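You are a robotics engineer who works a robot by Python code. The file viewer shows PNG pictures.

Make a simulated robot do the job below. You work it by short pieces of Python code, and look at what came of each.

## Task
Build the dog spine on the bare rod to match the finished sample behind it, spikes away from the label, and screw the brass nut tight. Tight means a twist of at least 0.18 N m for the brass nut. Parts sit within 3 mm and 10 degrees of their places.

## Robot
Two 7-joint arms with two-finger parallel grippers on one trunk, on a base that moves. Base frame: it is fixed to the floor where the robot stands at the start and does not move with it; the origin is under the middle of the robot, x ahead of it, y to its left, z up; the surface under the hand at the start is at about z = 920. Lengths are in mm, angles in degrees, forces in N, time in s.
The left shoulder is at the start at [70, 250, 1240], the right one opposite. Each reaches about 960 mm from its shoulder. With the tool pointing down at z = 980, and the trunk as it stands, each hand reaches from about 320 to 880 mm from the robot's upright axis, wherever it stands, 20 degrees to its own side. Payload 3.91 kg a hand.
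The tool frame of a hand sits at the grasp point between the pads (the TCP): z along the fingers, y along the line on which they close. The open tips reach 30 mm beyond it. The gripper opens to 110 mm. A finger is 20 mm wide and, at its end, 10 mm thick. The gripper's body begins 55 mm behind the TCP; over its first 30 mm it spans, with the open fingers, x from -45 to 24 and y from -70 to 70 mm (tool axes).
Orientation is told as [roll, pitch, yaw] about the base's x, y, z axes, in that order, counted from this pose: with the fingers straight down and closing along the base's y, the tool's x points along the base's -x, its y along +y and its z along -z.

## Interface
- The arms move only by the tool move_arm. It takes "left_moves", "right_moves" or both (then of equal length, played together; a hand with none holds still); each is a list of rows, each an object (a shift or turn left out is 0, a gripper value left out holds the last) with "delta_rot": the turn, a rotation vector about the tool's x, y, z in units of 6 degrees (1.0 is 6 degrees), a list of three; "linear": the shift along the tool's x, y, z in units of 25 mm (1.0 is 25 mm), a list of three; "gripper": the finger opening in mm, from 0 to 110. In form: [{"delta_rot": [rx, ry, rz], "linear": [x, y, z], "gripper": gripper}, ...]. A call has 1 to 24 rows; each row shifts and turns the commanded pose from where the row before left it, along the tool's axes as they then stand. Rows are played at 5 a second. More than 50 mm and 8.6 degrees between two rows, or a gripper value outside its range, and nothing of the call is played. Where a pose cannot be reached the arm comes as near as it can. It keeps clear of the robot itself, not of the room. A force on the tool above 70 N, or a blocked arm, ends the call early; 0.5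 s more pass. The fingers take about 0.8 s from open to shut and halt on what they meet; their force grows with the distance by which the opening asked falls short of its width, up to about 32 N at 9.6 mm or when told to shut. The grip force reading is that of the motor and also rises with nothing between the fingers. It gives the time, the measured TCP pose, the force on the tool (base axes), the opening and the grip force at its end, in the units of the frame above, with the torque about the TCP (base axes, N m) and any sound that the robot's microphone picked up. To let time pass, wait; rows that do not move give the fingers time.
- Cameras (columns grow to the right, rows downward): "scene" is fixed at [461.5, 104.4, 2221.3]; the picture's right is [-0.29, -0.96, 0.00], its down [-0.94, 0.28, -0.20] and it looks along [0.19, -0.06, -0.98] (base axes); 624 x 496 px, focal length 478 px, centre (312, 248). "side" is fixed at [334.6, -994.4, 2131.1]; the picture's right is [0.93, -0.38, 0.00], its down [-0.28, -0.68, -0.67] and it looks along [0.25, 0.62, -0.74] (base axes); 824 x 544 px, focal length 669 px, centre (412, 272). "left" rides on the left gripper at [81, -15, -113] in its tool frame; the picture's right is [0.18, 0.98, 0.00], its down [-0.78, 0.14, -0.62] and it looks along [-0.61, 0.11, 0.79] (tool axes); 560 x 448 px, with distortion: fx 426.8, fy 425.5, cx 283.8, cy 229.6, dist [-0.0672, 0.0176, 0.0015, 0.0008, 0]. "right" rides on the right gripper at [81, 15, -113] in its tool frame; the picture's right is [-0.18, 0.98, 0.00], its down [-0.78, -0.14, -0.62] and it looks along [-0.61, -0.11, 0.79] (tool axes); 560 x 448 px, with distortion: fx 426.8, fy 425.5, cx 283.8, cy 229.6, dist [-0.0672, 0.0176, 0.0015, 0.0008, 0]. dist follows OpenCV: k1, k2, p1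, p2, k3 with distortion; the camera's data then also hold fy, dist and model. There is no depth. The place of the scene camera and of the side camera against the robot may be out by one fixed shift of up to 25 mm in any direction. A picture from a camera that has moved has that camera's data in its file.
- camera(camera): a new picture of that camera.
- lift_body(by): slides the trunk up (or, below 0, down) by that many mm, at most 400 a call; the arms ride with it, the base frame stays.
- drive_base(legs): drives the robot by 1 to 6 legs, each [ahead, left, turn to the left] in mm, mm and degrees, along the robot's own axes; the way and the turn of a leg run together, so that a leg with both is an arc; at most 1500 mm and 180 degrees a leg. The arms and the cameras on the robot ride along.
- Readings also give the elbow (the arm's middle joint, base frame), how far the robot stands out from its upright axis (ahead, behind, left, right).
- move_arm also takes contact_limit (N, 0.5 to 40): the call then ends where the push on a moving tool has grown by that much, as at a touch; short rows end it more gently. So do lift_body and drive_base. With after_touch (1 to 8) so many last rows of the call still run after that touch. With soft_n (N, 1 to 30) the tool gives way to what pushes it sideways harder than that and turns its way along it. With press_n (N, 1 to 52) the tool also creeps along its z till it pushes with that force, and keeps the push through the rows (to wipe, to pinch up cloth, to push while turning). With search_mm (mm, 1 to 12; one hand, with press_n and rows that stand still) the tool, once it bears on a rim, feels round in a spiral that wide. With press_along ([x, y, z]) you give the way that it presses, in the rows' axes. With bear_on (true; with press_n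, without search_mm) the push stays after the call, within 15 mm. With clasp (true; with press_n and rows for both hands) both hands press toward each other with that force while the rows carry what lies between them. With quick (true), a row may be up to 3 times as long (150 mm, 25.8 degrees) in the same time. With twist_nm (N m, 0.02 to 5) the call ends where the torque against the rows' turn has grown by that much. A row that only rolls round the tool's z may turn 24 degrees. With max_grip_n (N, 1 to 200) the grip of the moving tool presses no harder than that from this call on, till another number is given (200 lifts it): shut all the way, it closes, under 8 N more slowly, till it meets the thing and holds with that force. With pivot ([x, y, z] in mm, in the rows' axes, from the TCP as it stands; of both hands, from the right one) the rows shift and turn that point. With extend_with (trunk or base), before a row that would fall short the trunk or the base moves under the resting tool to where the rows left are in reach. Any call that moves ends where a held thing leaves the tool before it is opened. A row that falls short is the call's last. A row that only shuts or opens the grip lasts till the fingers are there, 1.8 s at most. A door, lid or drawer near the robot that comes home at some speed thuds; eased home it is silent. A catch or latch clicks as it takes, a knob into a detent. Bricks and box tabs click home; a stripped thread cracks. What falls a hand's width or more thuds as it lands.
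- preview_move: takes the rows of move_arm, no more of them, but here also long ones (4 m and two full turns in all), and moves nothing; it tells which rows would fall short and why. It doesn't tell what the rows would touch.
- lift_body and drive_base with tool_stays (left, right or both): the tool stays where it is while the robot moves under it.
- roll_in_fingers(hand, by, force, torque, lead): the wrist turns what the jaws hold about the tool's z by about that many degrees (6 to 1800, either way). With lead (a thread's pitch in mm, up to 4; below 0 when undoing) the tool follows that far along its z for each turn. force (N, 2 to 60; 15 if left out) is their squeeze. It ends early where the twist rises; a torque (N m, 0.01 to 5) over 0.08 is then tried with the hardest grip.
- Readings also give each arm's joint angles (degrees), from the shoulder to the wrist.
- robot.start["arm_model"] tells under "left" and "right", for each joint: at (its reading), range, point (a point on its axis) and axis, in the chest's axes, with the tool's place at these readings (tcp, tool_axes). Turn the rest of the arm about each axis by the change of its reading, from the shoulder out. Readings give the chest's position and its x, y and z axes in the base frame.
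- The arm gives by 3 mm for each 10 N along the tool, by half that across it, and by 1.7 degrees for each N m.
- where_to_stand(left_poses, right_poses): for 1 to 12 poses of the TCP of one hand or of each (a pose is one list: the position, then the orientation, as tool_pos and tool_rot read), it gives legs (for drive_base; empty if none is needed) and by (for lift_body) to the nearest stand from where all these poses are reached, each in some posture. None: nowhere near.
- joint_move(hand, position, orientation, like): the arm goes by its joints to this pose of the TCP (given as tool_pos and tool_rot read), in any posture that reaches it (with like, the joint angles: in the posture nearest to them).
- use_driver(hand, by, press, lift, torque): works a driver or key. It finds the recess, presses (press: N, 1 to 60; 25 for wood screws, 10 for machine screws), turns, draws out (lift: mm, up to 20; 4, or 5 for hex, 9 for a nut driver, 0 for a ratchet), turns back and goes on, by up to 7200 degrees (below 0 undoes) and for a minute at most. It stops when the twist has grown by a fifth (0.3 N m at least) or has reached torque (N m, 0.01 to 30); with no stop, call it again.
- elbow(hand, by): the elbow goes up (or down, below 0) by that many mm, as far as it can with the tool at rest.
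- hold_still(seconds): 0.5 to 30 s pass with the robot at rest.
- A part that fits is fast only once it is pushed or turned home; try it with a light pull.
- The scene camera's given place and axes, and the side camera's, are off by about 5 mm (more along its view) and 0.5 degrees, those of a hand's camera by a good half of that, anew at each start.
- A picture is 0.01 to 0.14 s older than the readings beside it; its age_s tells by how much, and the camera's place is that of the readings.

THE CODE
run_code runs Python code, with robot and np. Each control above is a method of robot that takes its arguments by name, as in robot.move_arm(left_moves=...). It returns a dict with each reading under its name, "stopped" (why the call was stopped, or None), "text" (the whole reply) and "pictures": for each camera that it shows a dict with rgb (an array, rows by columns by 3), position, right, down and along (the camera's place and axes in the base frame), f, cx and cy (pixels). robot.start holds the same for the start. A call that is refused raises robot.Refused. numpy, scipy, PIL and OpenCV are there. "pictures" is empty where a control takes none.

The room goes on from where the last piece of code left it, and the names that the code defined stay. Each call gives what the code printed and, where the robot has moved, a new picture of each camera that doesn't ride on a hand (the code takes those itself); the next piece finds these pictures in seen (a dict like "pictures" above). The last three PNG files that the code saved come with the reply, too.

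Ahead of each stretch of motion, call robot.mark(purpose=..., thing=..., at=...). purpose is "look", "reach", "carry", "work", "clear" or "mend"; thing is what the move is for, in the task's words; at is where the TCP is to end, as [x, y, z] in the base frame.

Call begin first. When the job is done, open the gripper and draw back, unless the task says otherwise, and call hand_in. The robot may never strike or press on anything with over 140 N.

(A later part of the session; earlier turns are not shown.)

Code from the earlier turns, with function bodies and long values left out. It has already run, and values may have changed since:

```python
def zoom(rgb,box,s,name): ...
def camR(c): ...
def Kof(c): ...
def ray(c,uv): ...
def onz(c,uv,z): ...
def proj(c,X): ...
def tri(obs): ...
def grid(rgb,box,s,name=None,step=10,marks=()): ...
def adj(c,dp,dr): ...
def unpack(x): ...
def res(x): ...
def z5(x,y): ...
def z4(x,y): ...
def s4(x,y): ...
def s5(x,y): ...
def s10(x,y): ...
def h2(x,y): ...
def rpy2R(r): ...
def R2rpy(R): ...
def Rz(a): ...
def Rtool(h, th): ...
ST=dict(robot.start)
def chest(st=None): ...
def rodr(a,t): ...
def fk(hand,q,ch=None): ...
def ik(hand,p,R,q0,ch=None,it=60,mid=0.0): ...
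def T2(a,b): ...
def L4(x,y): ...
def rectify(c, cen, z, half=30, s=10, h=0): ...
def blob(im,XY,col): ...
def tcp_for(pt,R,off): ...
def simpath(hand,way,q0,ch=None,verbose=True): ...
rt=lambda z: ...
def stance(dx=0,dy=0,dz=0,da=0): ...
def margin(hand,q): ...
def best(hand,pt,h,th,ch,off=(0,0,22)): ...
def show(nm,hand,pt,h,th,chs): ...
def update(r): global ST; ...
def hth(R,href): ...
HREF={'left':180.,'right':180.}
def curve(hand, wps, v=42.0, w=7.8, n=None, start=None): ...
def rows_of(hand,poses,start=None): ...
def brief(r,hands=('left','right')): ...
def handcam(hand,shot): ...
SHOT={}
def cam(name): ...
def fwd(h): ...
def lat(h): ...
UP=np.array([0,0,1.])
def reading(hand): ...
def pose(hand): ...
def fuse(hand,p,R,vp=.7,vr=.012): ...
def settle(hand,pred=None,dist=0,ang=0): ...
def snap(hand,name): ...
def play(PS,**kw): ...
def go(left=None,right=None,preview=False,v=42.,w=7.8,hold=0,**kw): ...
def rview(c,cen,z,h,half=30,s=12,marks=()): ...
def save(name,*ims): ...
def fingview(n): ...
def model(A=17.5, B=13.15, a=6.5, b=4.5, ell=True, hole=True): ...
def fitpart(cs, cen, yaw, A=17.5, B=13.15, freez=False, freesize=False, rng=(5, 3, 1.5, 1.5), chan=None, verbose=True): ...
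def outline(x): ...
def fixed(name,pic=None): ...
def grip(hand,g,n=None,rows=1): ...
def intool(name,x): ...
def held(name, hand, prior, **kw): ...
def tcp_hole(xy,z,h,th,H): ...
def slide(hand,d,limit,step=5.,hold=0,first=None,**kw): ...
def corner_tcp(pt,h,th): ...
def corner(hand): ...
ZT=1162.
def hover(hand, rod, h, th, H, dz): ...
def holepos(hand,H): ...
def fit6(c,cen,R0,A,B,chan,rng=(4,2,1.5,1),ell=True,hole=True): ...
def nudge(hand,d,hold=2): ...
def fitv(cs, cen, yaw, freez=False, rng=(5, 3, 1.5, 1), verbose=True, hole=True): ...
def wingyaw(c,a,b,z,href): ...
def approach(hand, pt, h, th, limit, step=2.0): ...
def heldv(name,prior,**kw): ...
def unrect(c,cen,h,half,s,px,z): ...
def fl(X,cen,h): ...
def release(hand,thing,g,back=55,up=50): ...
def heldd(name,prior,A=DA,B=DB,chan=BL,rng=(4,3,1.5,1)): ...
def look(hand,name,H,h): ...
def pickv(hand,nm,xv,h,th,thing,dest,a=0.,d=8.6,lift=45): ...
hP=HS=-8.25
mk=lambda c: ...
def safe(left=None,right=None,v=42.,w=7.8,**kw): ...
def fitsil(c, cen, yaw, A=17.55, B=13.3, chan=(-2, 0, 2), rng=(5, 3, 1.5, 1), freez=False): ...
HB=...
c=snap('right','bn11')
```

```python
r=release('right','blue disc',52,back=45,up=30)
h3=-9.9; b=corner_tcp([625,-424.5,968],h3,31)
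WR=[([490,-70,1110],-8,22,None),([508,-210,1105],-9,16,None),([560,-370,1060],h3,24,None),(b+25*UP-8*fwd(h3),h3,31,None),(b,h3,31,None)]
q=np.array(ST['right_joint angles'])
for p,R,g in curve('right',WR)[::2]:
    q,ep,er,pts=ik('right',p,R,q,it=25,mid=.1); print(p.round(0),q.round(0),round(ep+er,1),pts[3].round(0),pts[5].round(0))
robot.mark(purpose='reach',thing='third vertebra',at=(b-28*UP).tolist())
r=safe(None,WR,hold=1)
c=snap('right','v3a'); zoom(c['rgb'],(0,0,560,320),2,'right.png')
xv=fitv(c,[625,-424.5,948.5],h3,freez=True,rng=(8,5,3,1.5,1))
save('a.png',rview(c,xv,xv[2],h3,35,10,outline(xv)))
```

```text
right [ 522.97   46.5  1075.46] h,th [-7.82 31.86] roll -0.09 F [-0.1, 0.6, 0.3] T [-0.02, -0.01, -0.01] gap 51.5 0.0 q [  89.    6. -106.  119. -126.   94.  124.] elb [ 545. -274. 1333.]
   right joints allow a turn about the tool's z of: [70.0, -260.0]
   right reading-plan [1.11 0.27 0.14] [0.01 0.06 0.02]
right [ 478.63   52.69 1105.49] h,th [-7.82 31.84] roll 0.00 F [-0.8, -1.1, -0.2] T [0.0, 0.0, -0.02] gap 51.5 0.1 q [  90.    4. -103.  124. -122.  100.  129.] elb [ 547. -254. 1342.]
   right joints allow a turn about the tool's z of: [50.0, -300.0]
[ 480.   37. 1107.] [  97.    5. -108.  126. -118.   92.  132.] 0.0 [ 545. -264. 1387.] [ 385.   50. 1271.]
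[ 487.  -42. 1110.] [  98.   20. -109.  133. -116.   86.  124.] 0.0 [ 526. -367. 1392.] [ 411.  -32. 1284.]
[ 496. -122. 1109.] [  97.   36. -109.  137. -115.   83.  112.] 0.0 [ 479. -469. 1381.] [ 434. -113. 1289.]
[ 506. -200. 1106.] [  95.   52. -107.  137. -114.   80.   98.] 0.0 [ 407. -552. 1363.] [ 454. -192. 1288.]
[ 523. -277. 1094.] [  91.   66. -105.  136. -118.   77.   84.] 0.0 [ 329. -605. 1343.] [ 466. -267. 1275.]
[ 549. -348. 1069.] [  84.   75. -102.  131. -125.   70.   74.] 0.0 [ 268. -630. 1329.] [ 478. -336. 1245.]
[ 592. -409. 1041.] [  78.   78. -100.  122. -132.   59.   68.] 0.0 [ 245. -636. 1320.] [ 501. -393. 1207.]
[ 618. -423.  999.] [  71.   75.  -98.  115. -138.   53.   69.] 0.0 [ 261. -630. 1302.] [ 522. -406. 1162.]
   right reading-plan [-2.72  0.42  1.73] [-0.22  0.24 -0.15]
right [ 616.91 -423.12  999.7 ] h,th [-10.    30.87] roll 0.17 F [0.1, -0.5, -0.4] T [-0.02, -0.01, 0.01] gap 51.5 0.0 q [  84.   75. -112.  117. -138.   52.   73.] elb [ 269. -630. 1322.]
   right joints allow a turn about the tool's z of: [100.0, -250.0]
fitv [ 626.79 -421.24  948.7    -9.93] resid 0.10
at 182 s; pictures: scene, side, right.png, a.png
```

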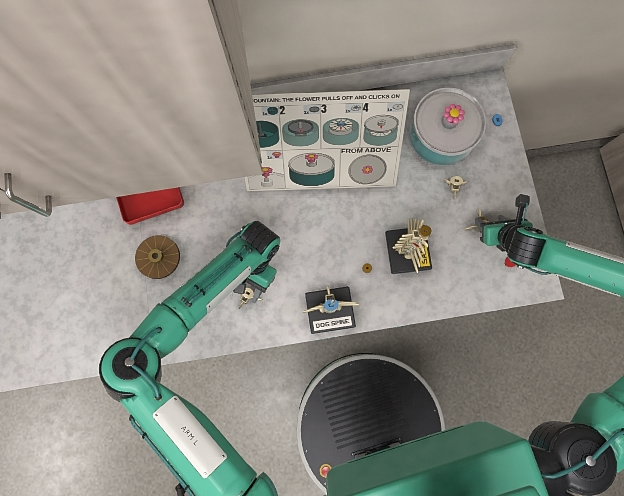

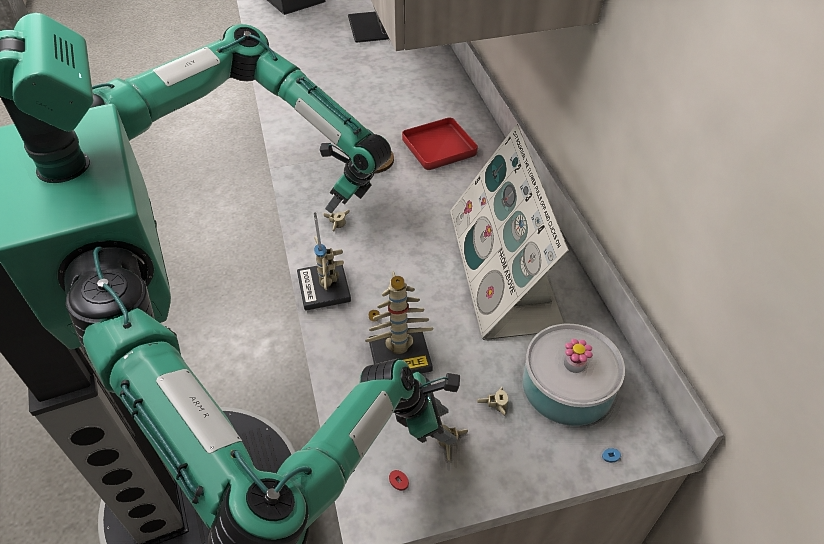

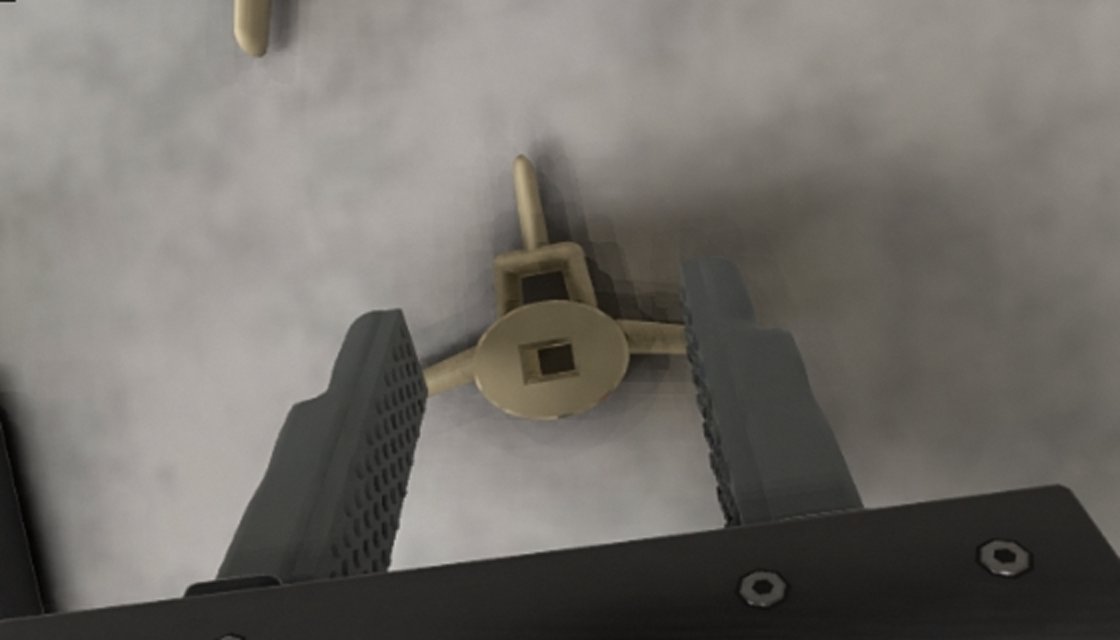

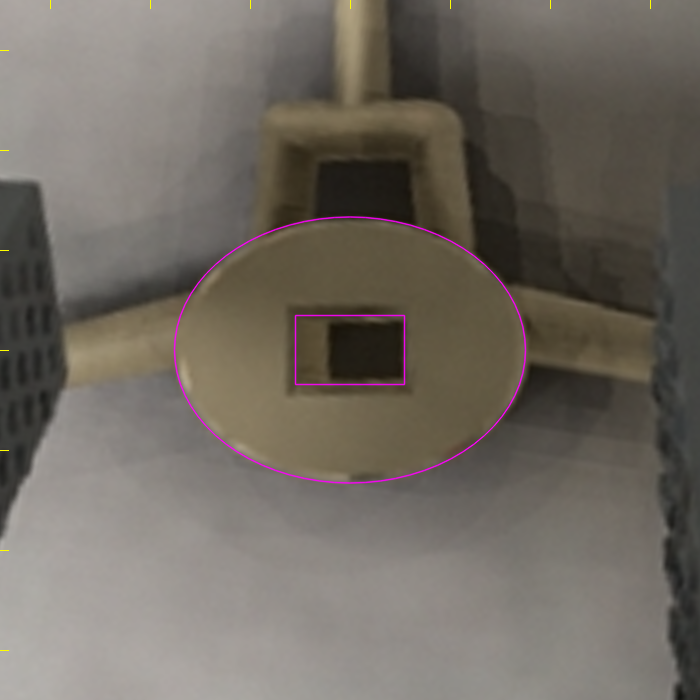

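```python
h3=-9.8
HV=pickv('right','v3',xv,h3,31,'third vertebra',[522,46,1102],a=-.8)
```

```text
right reading-plan [ 1.67 -0.96  0.34] [ 0.07 -0.11  0.05]
right [ 619.67 -420.19  971.05] h,th [-9.78 31.04] roll -0.04 F [-0.1, 0.3, -0.2] T [0.03, -0.01, 0.0] gap 51.5 0.0 q [  80.   72. -113.  114. -142.   49.   77.] elb [ 283. -624. 1317.]
   right joints allow a turn about the tool's z of: [100.0, -260.0]
corner [ 626.47 -421.35  940.19]
fitv [ 625.42 -421.16  947.17   -9.76] resid 0.09
part-corner -1.0761949675267701 -0.13963641111476616 6.858753022790097
right [ 619.69 -420.06  971.17] h,th [-9.78 31.04] roll -0.04 F [-0.3, -0.6, -0.2] T [-0.02, 0.03, 0.02] gap 32.7 25.5 q [  80.   72. -113.  114. -142.   49.   77.] elb [ 283. -624. 1317.]
   right joints allow a turn about the tool's z of: [100.0, -260.0]
fitv [ 625.71 -421.32  946.89  -10.25] resid 0.08
in tool [-7.37 -0.09 24.12]
   right reading-plan [-0.86 -0.62  1.25] [ 0.15 -0.13  0.1 ]
right [ 619.5  -420.5  1016.59] h,th [-9.77 31.03] roll -0.05 F [0.2, -0.3, -0.6] T [0.01, 0.0, 0.0] gap 32.7 25.5 q [  86.   76. -111.  118. -135.   54.   71.] elb [ 264. -635. 1321.]
   right joints allow a turn about the tool's z of: [100.0, -250.0]
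fitv [ 625.29 -421.77  991.64   -8.81] resid 0.10
in tool [-7.6   0.05 24.62]
at 187 s; pictures: scene, side, a.png
```

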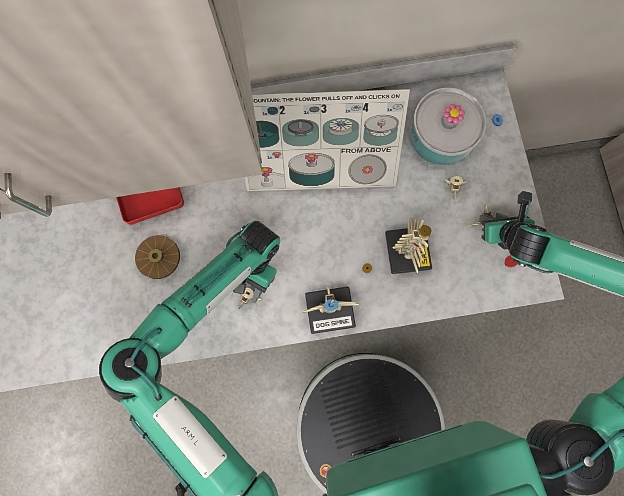

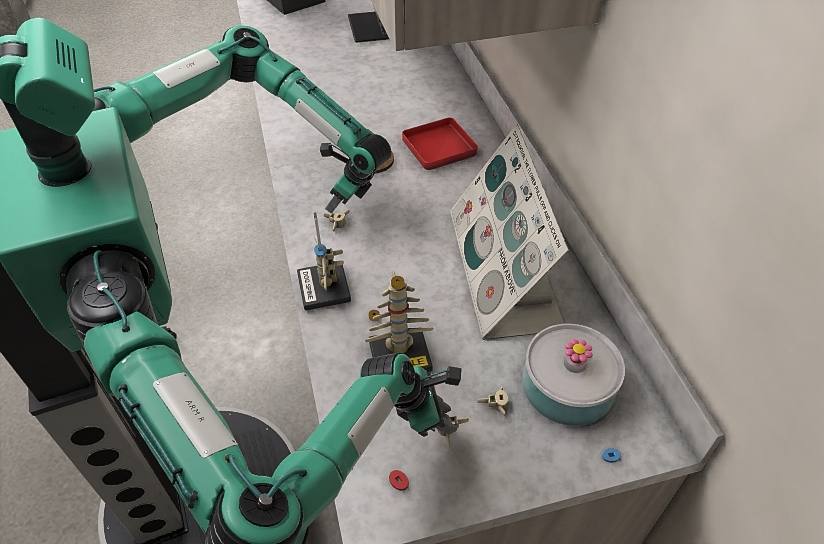

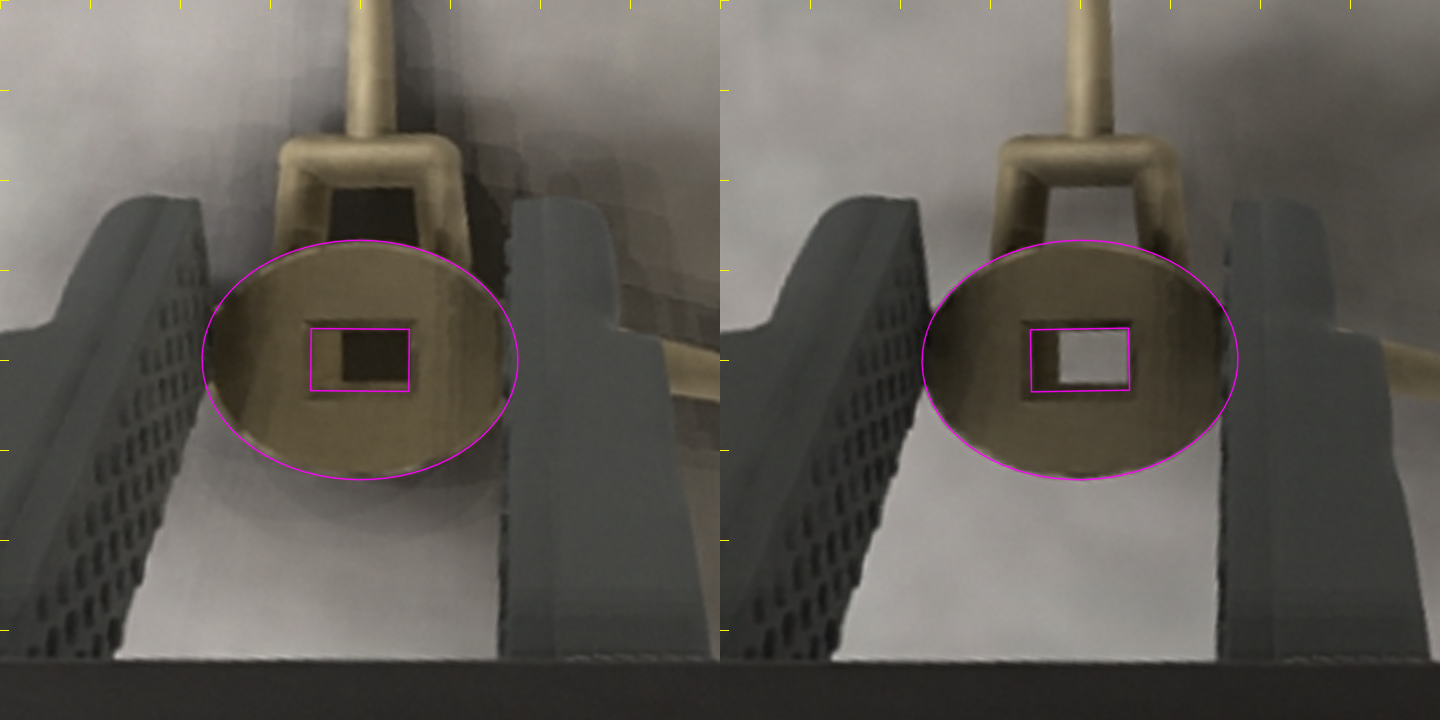

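```python
def arrive(hand,wps,drop=14,n=6,hold=2):
    ps=curve(hand,wps); p,R,g=ps[-1]; ps+=[(p-UP*drop*(i+1)/n,R,g) for i in range(n)]; ps+=[ps[-1]]*hold
    k=int(np.ceil(len(ps)/24)); t=robot.preview_move(**{hand+'_moves':rows_of(hand,ps[::-1][::k][::-1])})['text']
    if 'every row is in reach' not in t: raise RuntimeError(t)
    r=play({hand:ps}); HREF[hand]=wps[-1][1]; brief(r,[hand]); return r
HV=(np.array([-7.5,-.1,24.4]),Rtool(0,31).T); RRt=np.array([531.0,45.4])
hov=tcp_hole(RRt,ZT+28+5,HS,31,HV); print(hov)
r=arrive('right',[([580,-375,1150],-9,31,None),([535,-250,1238],HS,31,None),([526,-60,1240],HS,31,None),(hov+14*UP,HS,31,None)])
U=look('right','v3e',HV,HS)
```

```text
[ 524.91   46.18 1219.78]
   right reading-plan [-0.81  0.62 -1.38] [-0.18 -0.07 -0.05]
right [ 524.53   46.47 1219.14] h,th [-8.29 31.07] roll 0.11 F [-1.0, -0.1, 0.8] T [-0.01, 0.01, -0.02] gap 32.7 25.5 q [ 104.    9.  -94.  120. -106.   97.  119.] elb [ 531. -289. 1434.]
   right joints allow a turn about the tool's z of: [60.0, -290.0]
hole [ 530.81   45.5  1194.86] cam [  2.76 -18.08] 162.862276874695
at 193 s; pictures: scene, side, a.png
```

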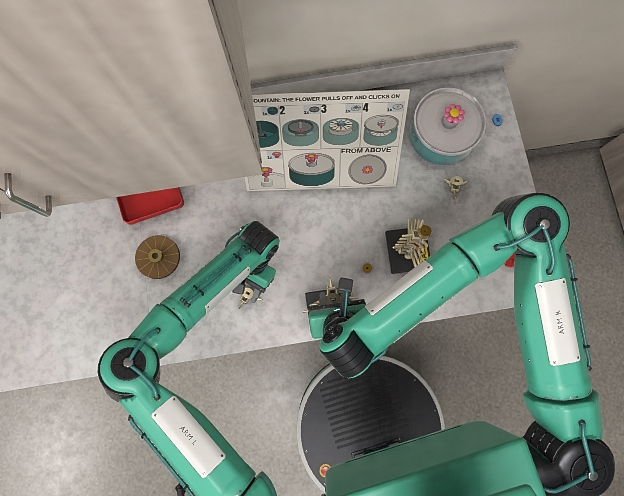

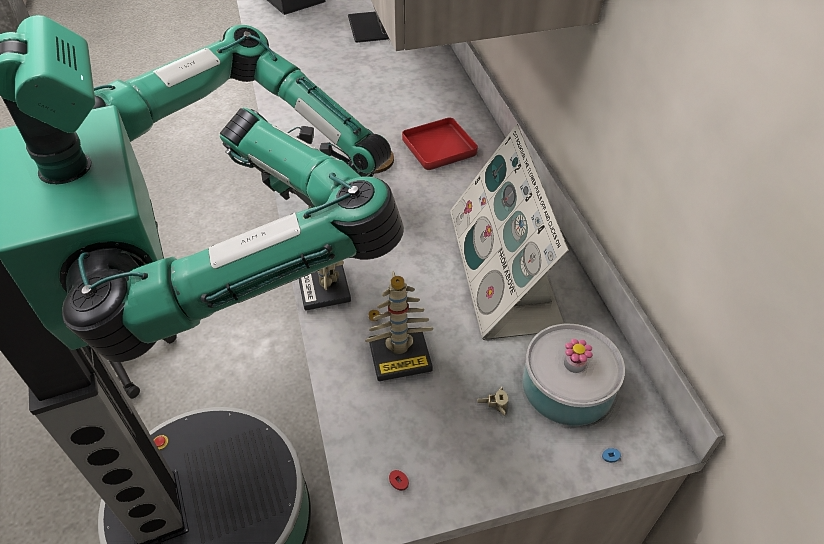

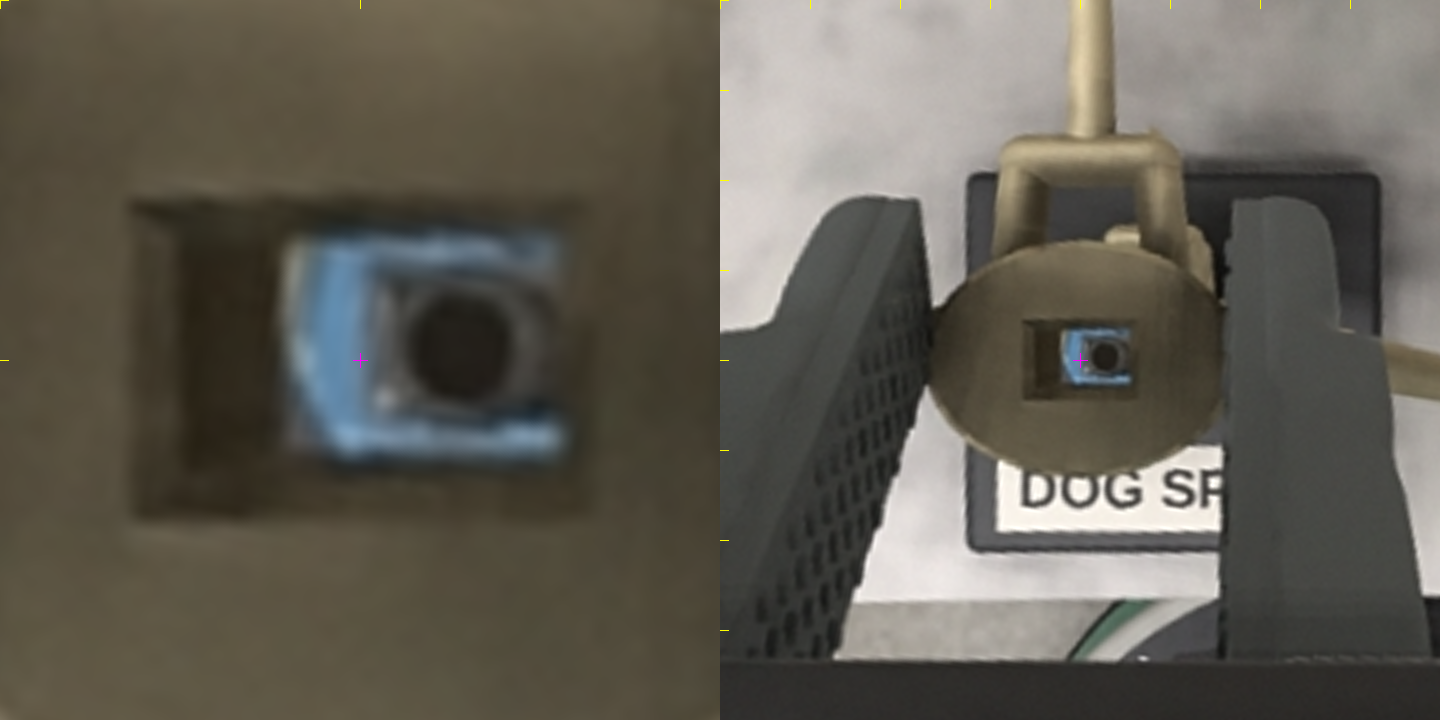

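```python
r=slide('right',[0,0,-52],7,step=2.5,hold=2,first=.15*lat(HS))
U=look('right','v3f',HV,HS)
```

```text
right reading-plan [0.98 1.91 0.37] [-0.01 -0.24 -0.07]
right [ 525.     47.03 1167.73] h,th [-8.31 31.17] roll 0.10 F [2.0, -0.6, -0.3] T [-0.02, -0.06, 0.0] gap 32.7 25.3 q [ 100.    8.  -99.  121. -112.   95.  122.] elb [ 537. -284. 1408.]
   right joints allow a turn about the tool's z of: [60.0, -300.0]
hole [ 530.89   46.26 1143.05] cam [  2.47 -18.12] 162.86302532768673
at 197 s; pictures: scene, side, a.png
```

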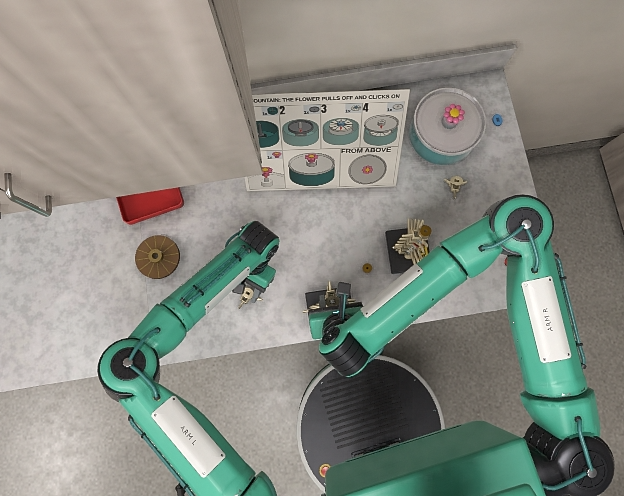

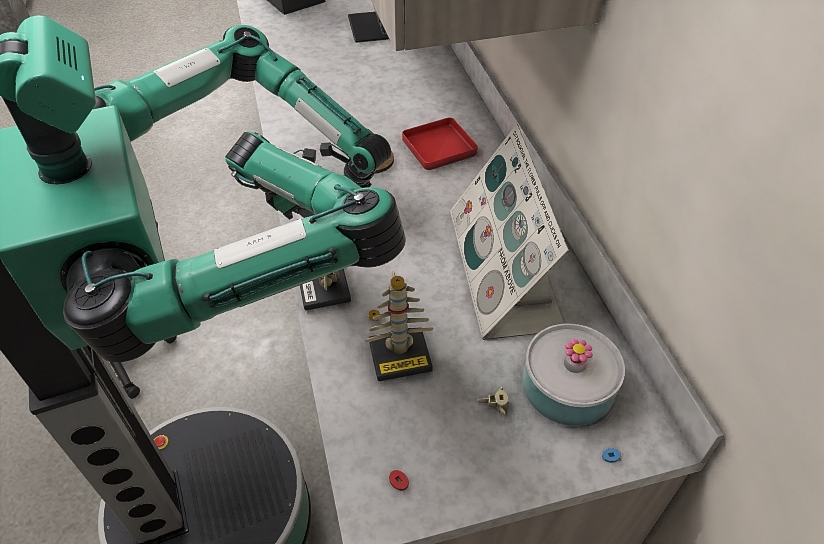

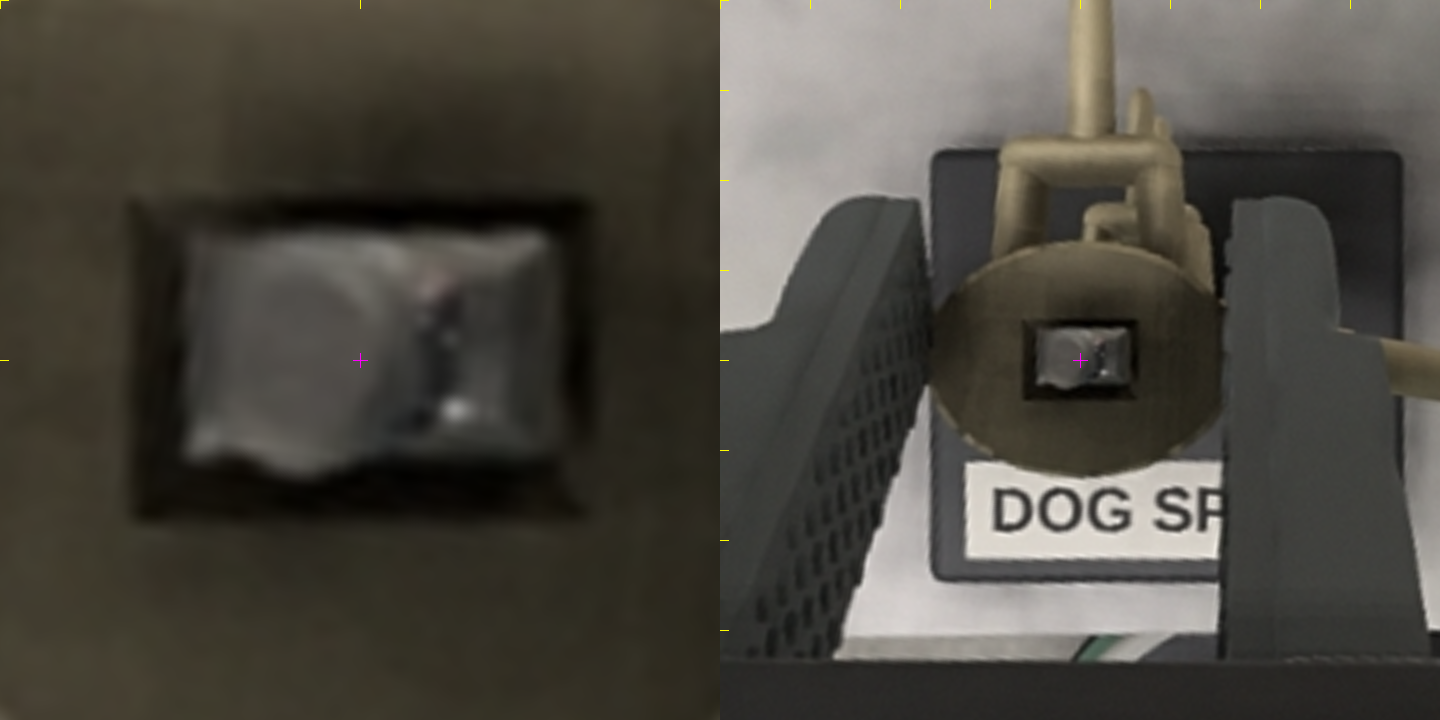

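```python
r=slide('right',[0,0,-66],9,step=5,first=.7*fwd(HS)-.2*lat(HS))
c=snap('right','v3g'); print(holepos('right',HV)); zoom(c['rgb'],(0,0,560,320),2,'right.png')
hD=16.5; b=corner_tcp([511.5,-469.5,945],hD,31)
WR=[([490,-70,1135],-4,22,None),([505,-210,1115],3,16,None),([505,-380,1060],12,24,60),(b+25*UP-4*fwd(hD),hD,31,60),(b,hD,31,60)]
q=np.array(ST['right_joint angles'])
for p,R,g in curve('right',WR+[(b-24*UP,hD,31,60)])[::2]:
    q,ep,er,pts=ik('right',p,R,q,it=25,mid=.1); print(p.round(0),q.round(0),round(ep+er,1),pts[3].round(0),pts[5].round(0))
```

```text
right reading-plan [ 0.6  -0.71  2.39] [ 0.1  -0.05 -0.09]
right [ 525.55   46.63 1102.41] h,th [-8.34 31.18] roll 0.07 F [2.0, -0.5, 6.6] T [0.06, -0.14, -0.02] gap 32.7 26.1 q [  95.    6. -106.  120. -120.   92.  125.] elb [ 545. -276. 1373.]
   right joints allow a turn about the tool's z of: [60.0, -310.0]
[ 531.43   45.76 1078.  ]
[ 518.   33. 1109.] [  98.    8. -108.  121. -117.   88.  125.] 0.0 [ 543. -285. 1391.] [ 425.   46. 1274.]
[ 493.  -42. 1133.] [ 102.   21. -107.  133. -112.   85.  120.] 0.0 [ 521. -374. 1412.] [ 416.  -35. 1307.]
[ 495. -124. 1131.] [ 101.   38. -107.  138. -111.   81.  104.] 0.0 [ 470. -481. 1396.] [ 434. -122. 1311.]
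[ 505. -205. 1116.] [  97.   55. -106.  138. -112.   78.   84.] 0.0 [ 392. -566. 1366.] [ 453. -207. 1299.]
[ 505. -285. 1096.] [  91.   71. -104.  139. -117.   73.   65.] 0.0 [ 293. -623. 1339.] [ 446. -292. 1276.]
[ 505. -363. 1067.] [  83.   86. -102.  136. -122.   60.   47.] 0.0 [ 196. -648. 1331.] [ 432. -377. 1243.]
[ 503. -439. 1035.] [  74.   95. -101.  129. -121.   43.   30.] 0.0 [ 130. -651. 1343.] [ 416. -462. 1202.]
[ 505. -471.  968.] [  65.   93. -103.  120. -128.   28.   30.] 0.0 [ 144. -651. 1338.] [ 411. -499. 1131.]
at 201 s; pictures: scene, side, right.png
```

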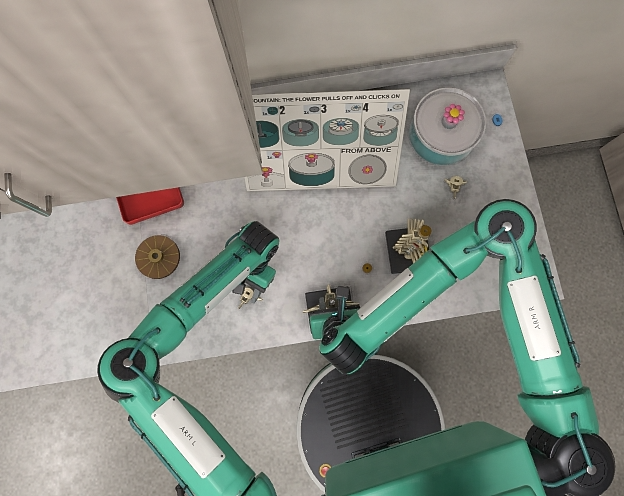

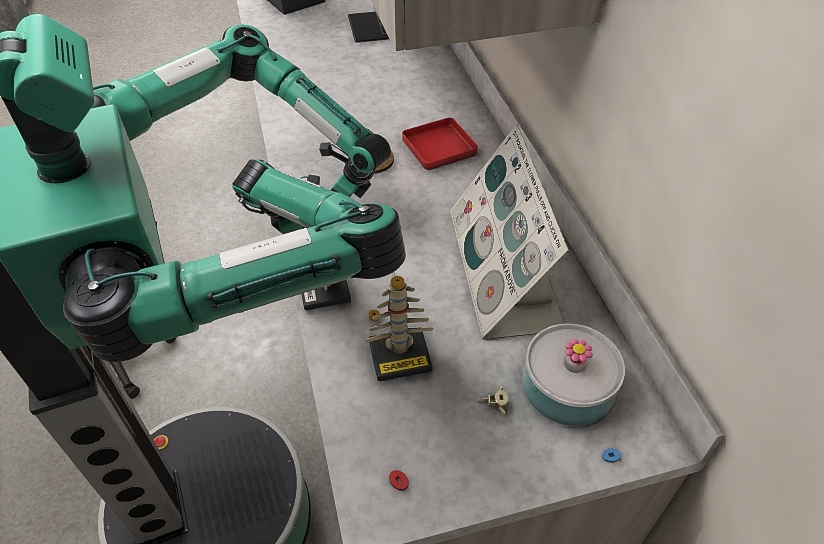

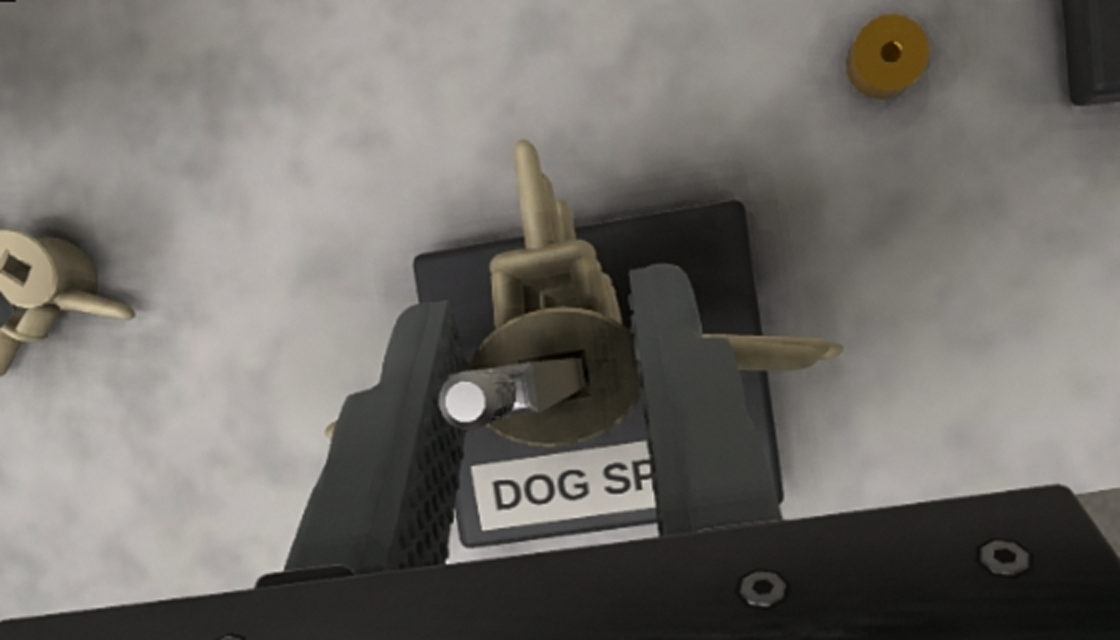

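```python
r=release('right','third vertebra',52,back=45,up=30)
WR=[([494,-70,1135],-4,21,None),([512,-210,1115],3,15,None),([513,-380,1060],12,23,60),(b+25*UP-4*fwd(hD),hD,31,60),(b,hD,31,60)]
robot.mark(purpose='reach',thing='red disc',at=(b-24*UP).tolist())
r=safe(None,WR,hold=1)
c=snap('right','rd1'); zoom(c['rgb'],(0,0,560,320),2,'right.png')
xr=fitsil(c,[511.5,-469.5,926],hD,A=21.5,B=16,chan=(2,-2,0),rng=(10,6,3,1.5))
xr2=fitpart(c,xr[:3],xr[3],A=20.8,B=15.4,freesize=True,rng=(3,2,1.5,1),chan=[1,0,0])
save('a.png',rview(c,xr2,xr2[2],hD,35,10,outline(xr2)))
```

```text
right [ 525.28   46.59 1102.76] h,th [-8.34 31.18] roll 0.07 F [1.1, -0.4, 0.6] T [0.01, -0.01, -0.01] gap 51.7 0.1 q [  95.    6. -106.  120. -120.   92.  125.] elb [ 545. -276. 1373.]
   right joints allow a turn about the tool's z of: [60.0, -310.0]
   right reading-plan [ 1.55  0.98 -0.26] [-0.19 -0.1  -0.06]
right [ 481.09   53.34 1132.7 ] h,th [-8.36 31.21] roll 0.05 F [1.0, 0.2, 0.3] T [-0.04, -0.01, -0.06] gap 51.7 0.0 q [  96.    3. -102.  124. -116.   97.  130.] elb [ 546. -257. 1380.]
   right joints allow a turn about the tool's z of: [50.0, -310.0]
   right reading-plan [ 2.2  -0.15 -1.67] [0.11 0.24 0.  ]
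right [ 505.96 -471.52  975.06] h,th [16.5  30.87] roll -0.11 F [0.0, 0.2, 0.7] T [-0.03, 0.02, -0.02] gap 59.9 0.1 q [  83.   95. -119.  121. -125.   31.   26.] elb [ 128. -650. 1330.]
   right joints allow a turn about the tool's z of: [150.0, -200.0]
fitsil [ 512.65 -467.91  926.     20.49] 0.18
fit [ 512.24 -467.82  926.     17.57   20.32   15.08    6.6     4.49] median resid 0.09
at 207 s; pictures: scene, side, right.png, a.png
```

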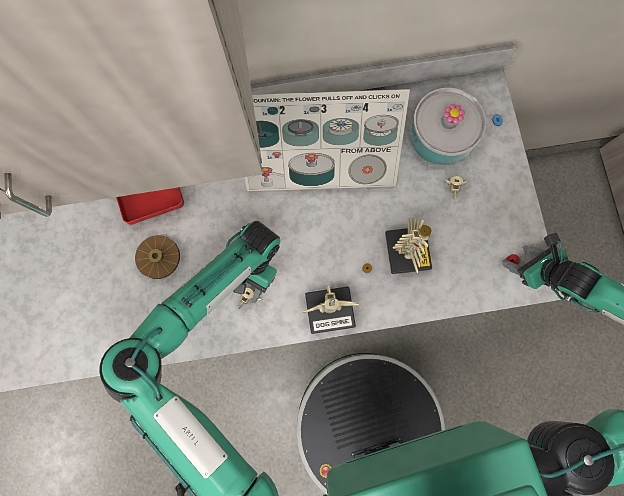

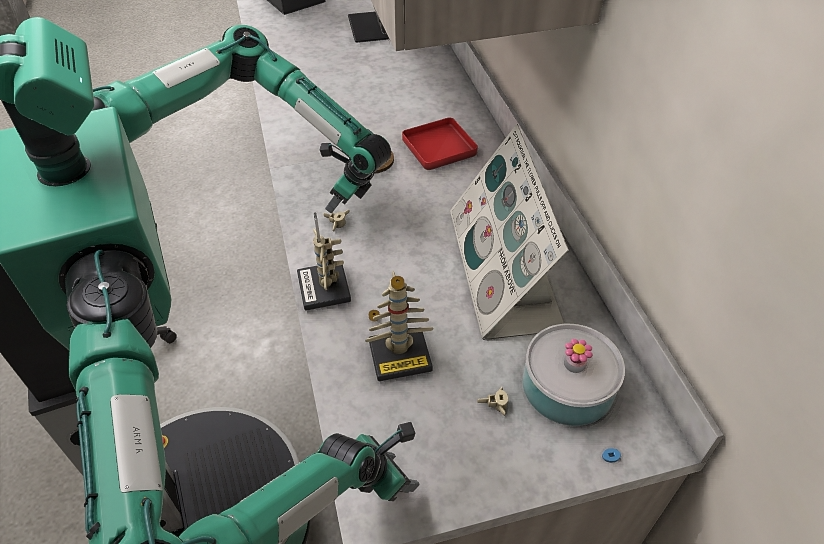

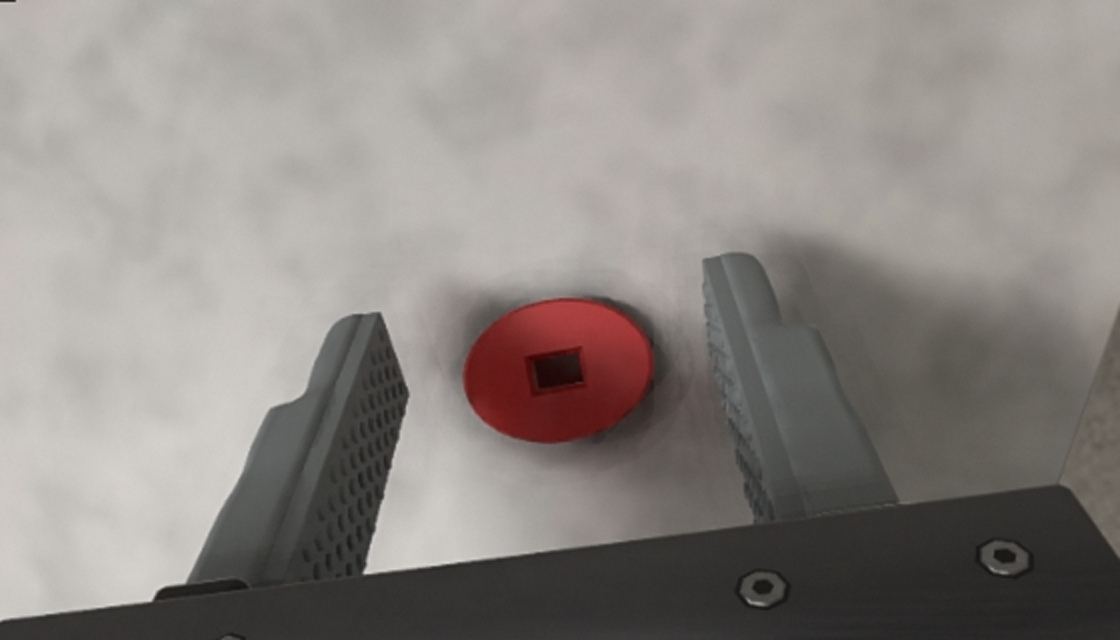

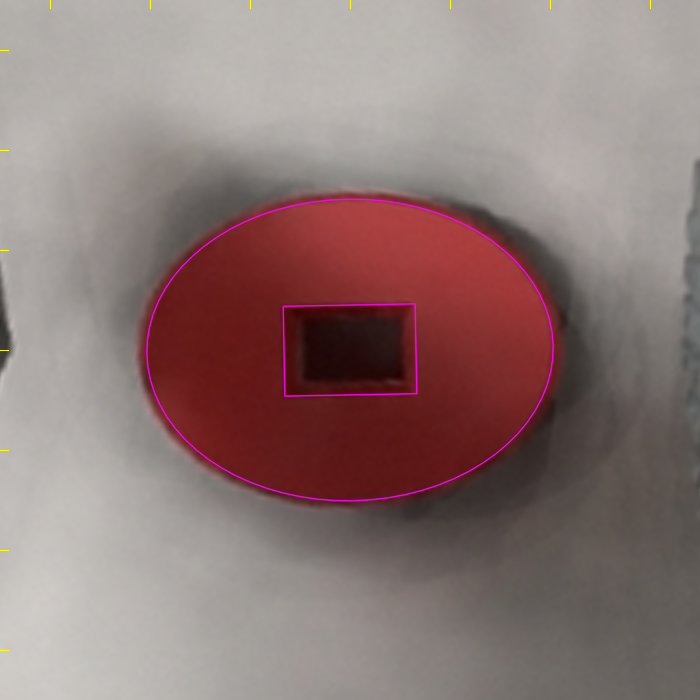

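```python
RA,RB=20.25,15.05; RD=[1,0,0]; hD=xr2[3]
r=approach('right',np.r_[xr2[:2],917]-.5*fwd(hD),hD,31,3,step=2.5)
c=snap('right','rd2'); x2=fitpart(c,xr2[:3],hD,A=RA,B=RB,rng=(4,2,1.5,1),chan=RD); off=x2[:3]-corner('right'); print('disc-corner',off@fwd(hD),off@lat(hD),off[2])
if -1<off@fwd(hD)<2.2 and off[2]>4.0:
    r=grip('right',0,28)
    robot.mark(purpose='carry',thing='red disc',at=[523,46,1110])
    p,R=pose('right'); r=go(None,[(p+45*UP,hD,31,None)],v=22)
    c=snap('right','rd3'); HB=intool('rd2',x2); HB[0][1]=-.2; x3,HB=heldd('rd3',HB,A=RA,B=RB,chan=RD)
    s=SHOT['rd3']; fit6(c,s['p']+s['R']@HB[0],s['R']@HB[1],RA,RB,RD)
    save('a.png',rview(c,x3,x3[2],hD,35,10,outline(x3)))
else: save('a.png',rview(c,x2,x2[2],hD,35,10,outline(x2)))
```

```text
STOPPED: stopped in row 11 (right hand): the force on the tool changed by as much as was asked; the commanded pose now lies on the row's line, as far along as the tool got
right [ 505.21 -470.05  950.8 ] h,th [17.57 31.  ] roll 0.00 F [0.2, 0.9, 0.2] T [-0.01, 0.01, 0.0] gap 59.9 0.0 q [  81.   92. -121.  120. -131.   27.   31.] elb [ 146. -652. 1327.]
   right joints allow a turn about the tool's z of: [140.0, -200.0] | stopped in row 11 (right hand): the force on the tool changed by as much as was asked; the commanded pose now lies on the row's line, as far along as the tool got
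corner [ 511.77 -467.97  919.93]
fit [ 512.22 -468.08  926.     18.01   20.25   15.05    6.5     4.51] median resid 0.10
disc-corner 0.6733596292958172 -1.4876526620594055 5.972892685007537
right [ 504.57 -468.94  950.89] h,th [17.57 31.  ] roll 0.00 F [-0.3, -0.3, 1.8] T [-0.05, -0.01, -0.02] gap 41.6 25.7 q [  81.   92. -120.  120. -130.   27.   31.] elb [ 143. -650. 1329.]
   right joints allow a turn about the tool's z of: [140.0, -200.0]
   right reading-plan [-0.77 -0.66  1.01] [ 0.22 -0.14  0.03]
right [ 504.32 -469.15  996.22] h,th [17.58 31.08] roll -0.07 F [-0.6, -0.6, -0.2] T [-0.01, 0.02, 0.0] gap 41.6 24.6 q [  83.   97. -115.  123. -120.   33.   22.] elb [ 115. -649. 1334.]
   right joints allow a turn about the tool's z of: [150.0, -190.0]
fit [ 511.25 -466.96  971.34   18.34   20.25   15.05    6.47    4.49] median resid 0.08
in tool [-6.38 -0.18 25.26]
fit6 [-0.02 -0.02  0.12 -3.67 -2.72  0.24] 0.09
at 212 s; pictures: scene, side, a.png
```

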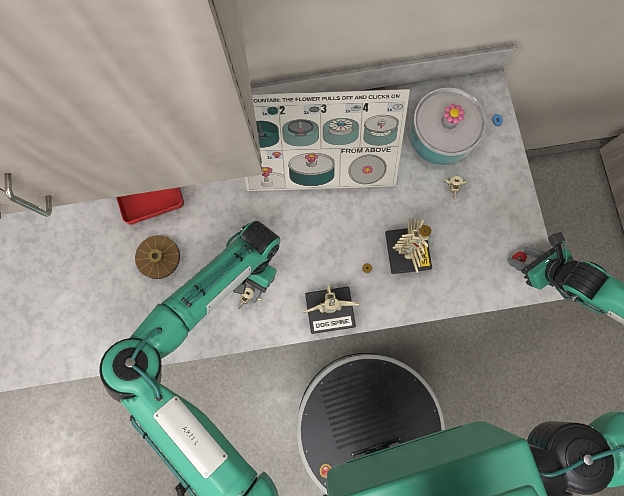

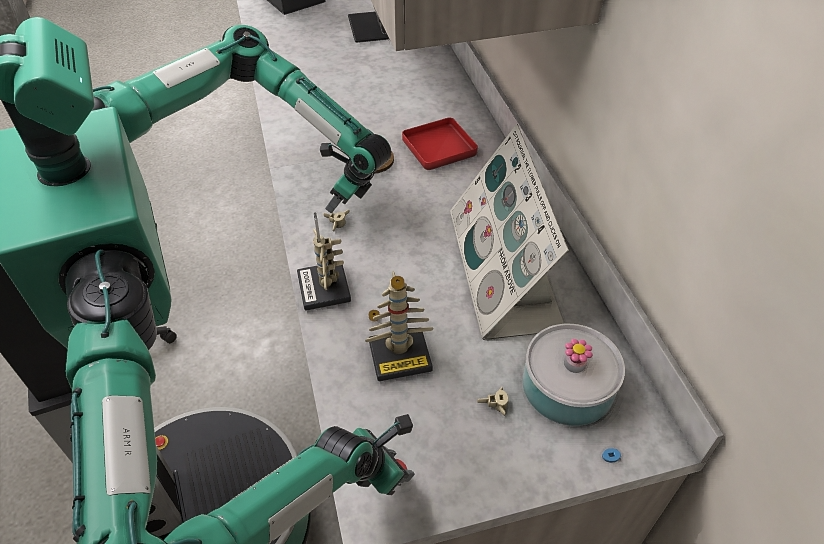

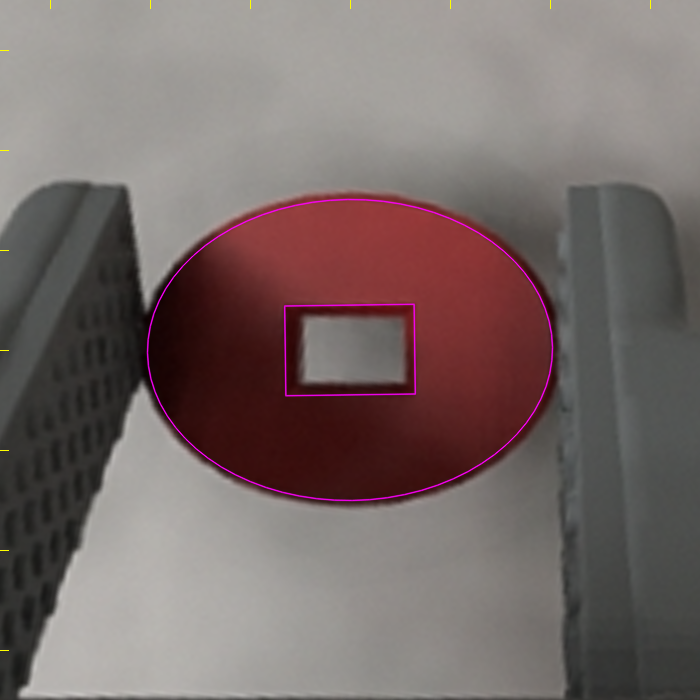

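```python
hP=HS-.7; RRt=np.array([531.1,45.4])
hov=tcp_hole(RRt,ZT+6+5,hP,31,HB); print(hov)
r=arrive('right',[([535,-380,1125],8,31,None),([535,-240,1212],-2,31,None),([527,-60,1218],hP,31,None),(hov+14*UP,hP,31,None)])
U=look('right','rd4',HB,HS)
```

```text
[ 523.63   46.39 1197.94]
   right reading-plan [-2.43  1.51 -0.14] [0.02 0.1  0.25]
right [ 522.44   47.13 1197.87] h,th [-8.78 30.93] roll 0.00 F [0.5, -0.5, -1.3] T [-0.03, 0.01, 0.03] gap 41.6 25.2 q [ 101.    8.  -94.  121. -109.   98.  120.] elb [ 537. -285. 1408.]
   right joints allow a turn about the tool's z of: [60.0, -290.0]
hole [ 529.85   46.44 1173.08] cam [  1.59 -18.5 ] 162.97975964746684
at 218 s; pictures: scene, side, a.png
```

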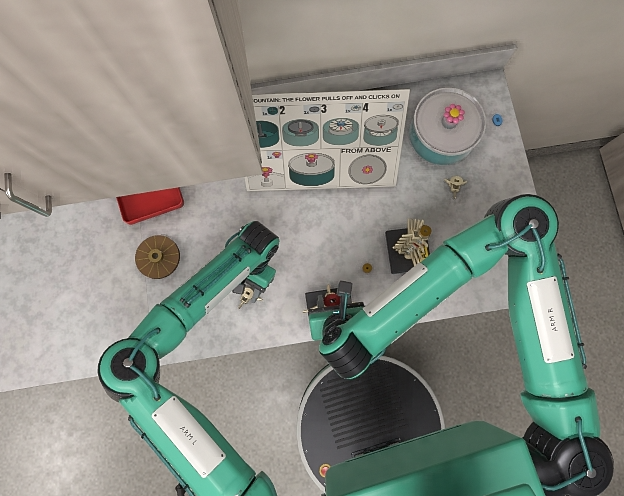

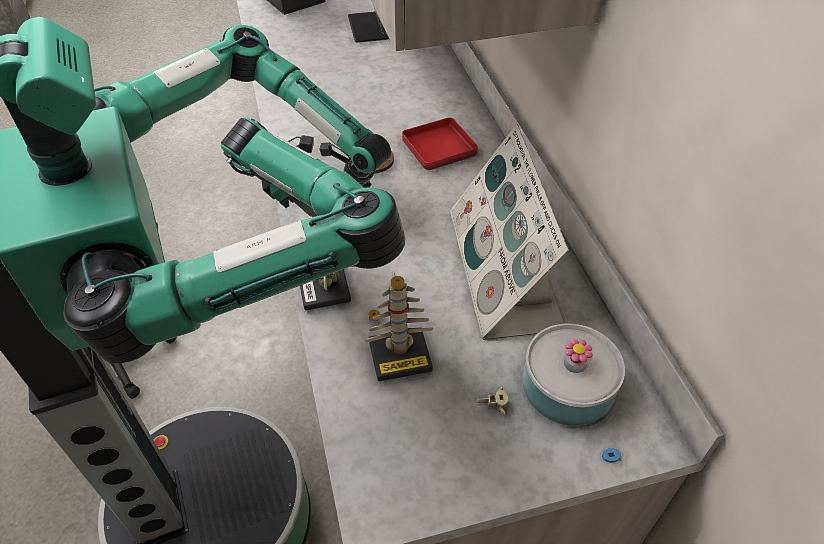

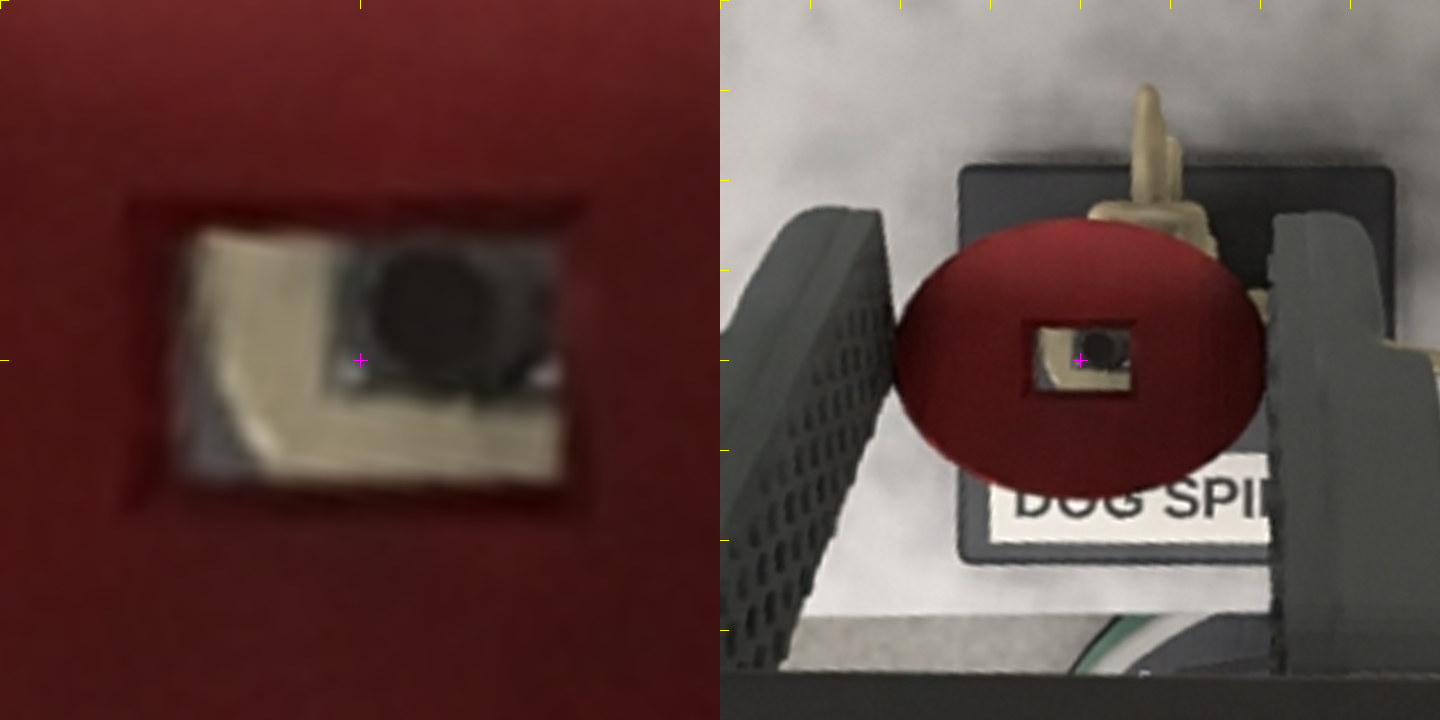

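```python
r=slide('right',[0,0,-18],4,step=2,hold=2,first=1.1*fwd(HS)-.8*lat(HS))
U=look('right','rd5',HB,HS)
```

```text
right reading-plan [ 1.42  0.55 -1.22] [-0.08  0.05  0.03]
right [ 523.75   46.6  1179.71] h,th [-8.77 30.92] roll 0.04 F [-1.3, 1.0, 1.0] T [0.04, 0.05, 0.0] gap 41.6 24.9 q [  99.    8.  -96.  121. -111.   98.  121.] elb [ 538. -288. 1401.]
   right joints allow a turn about the tool's z of: [60.0, -300.0]
hole [ 531.34   45.55 1154.87] cam [  1.63 -18.4 ] 162.99070807750445
at 220 s; pictures: scene, side, a.png
```

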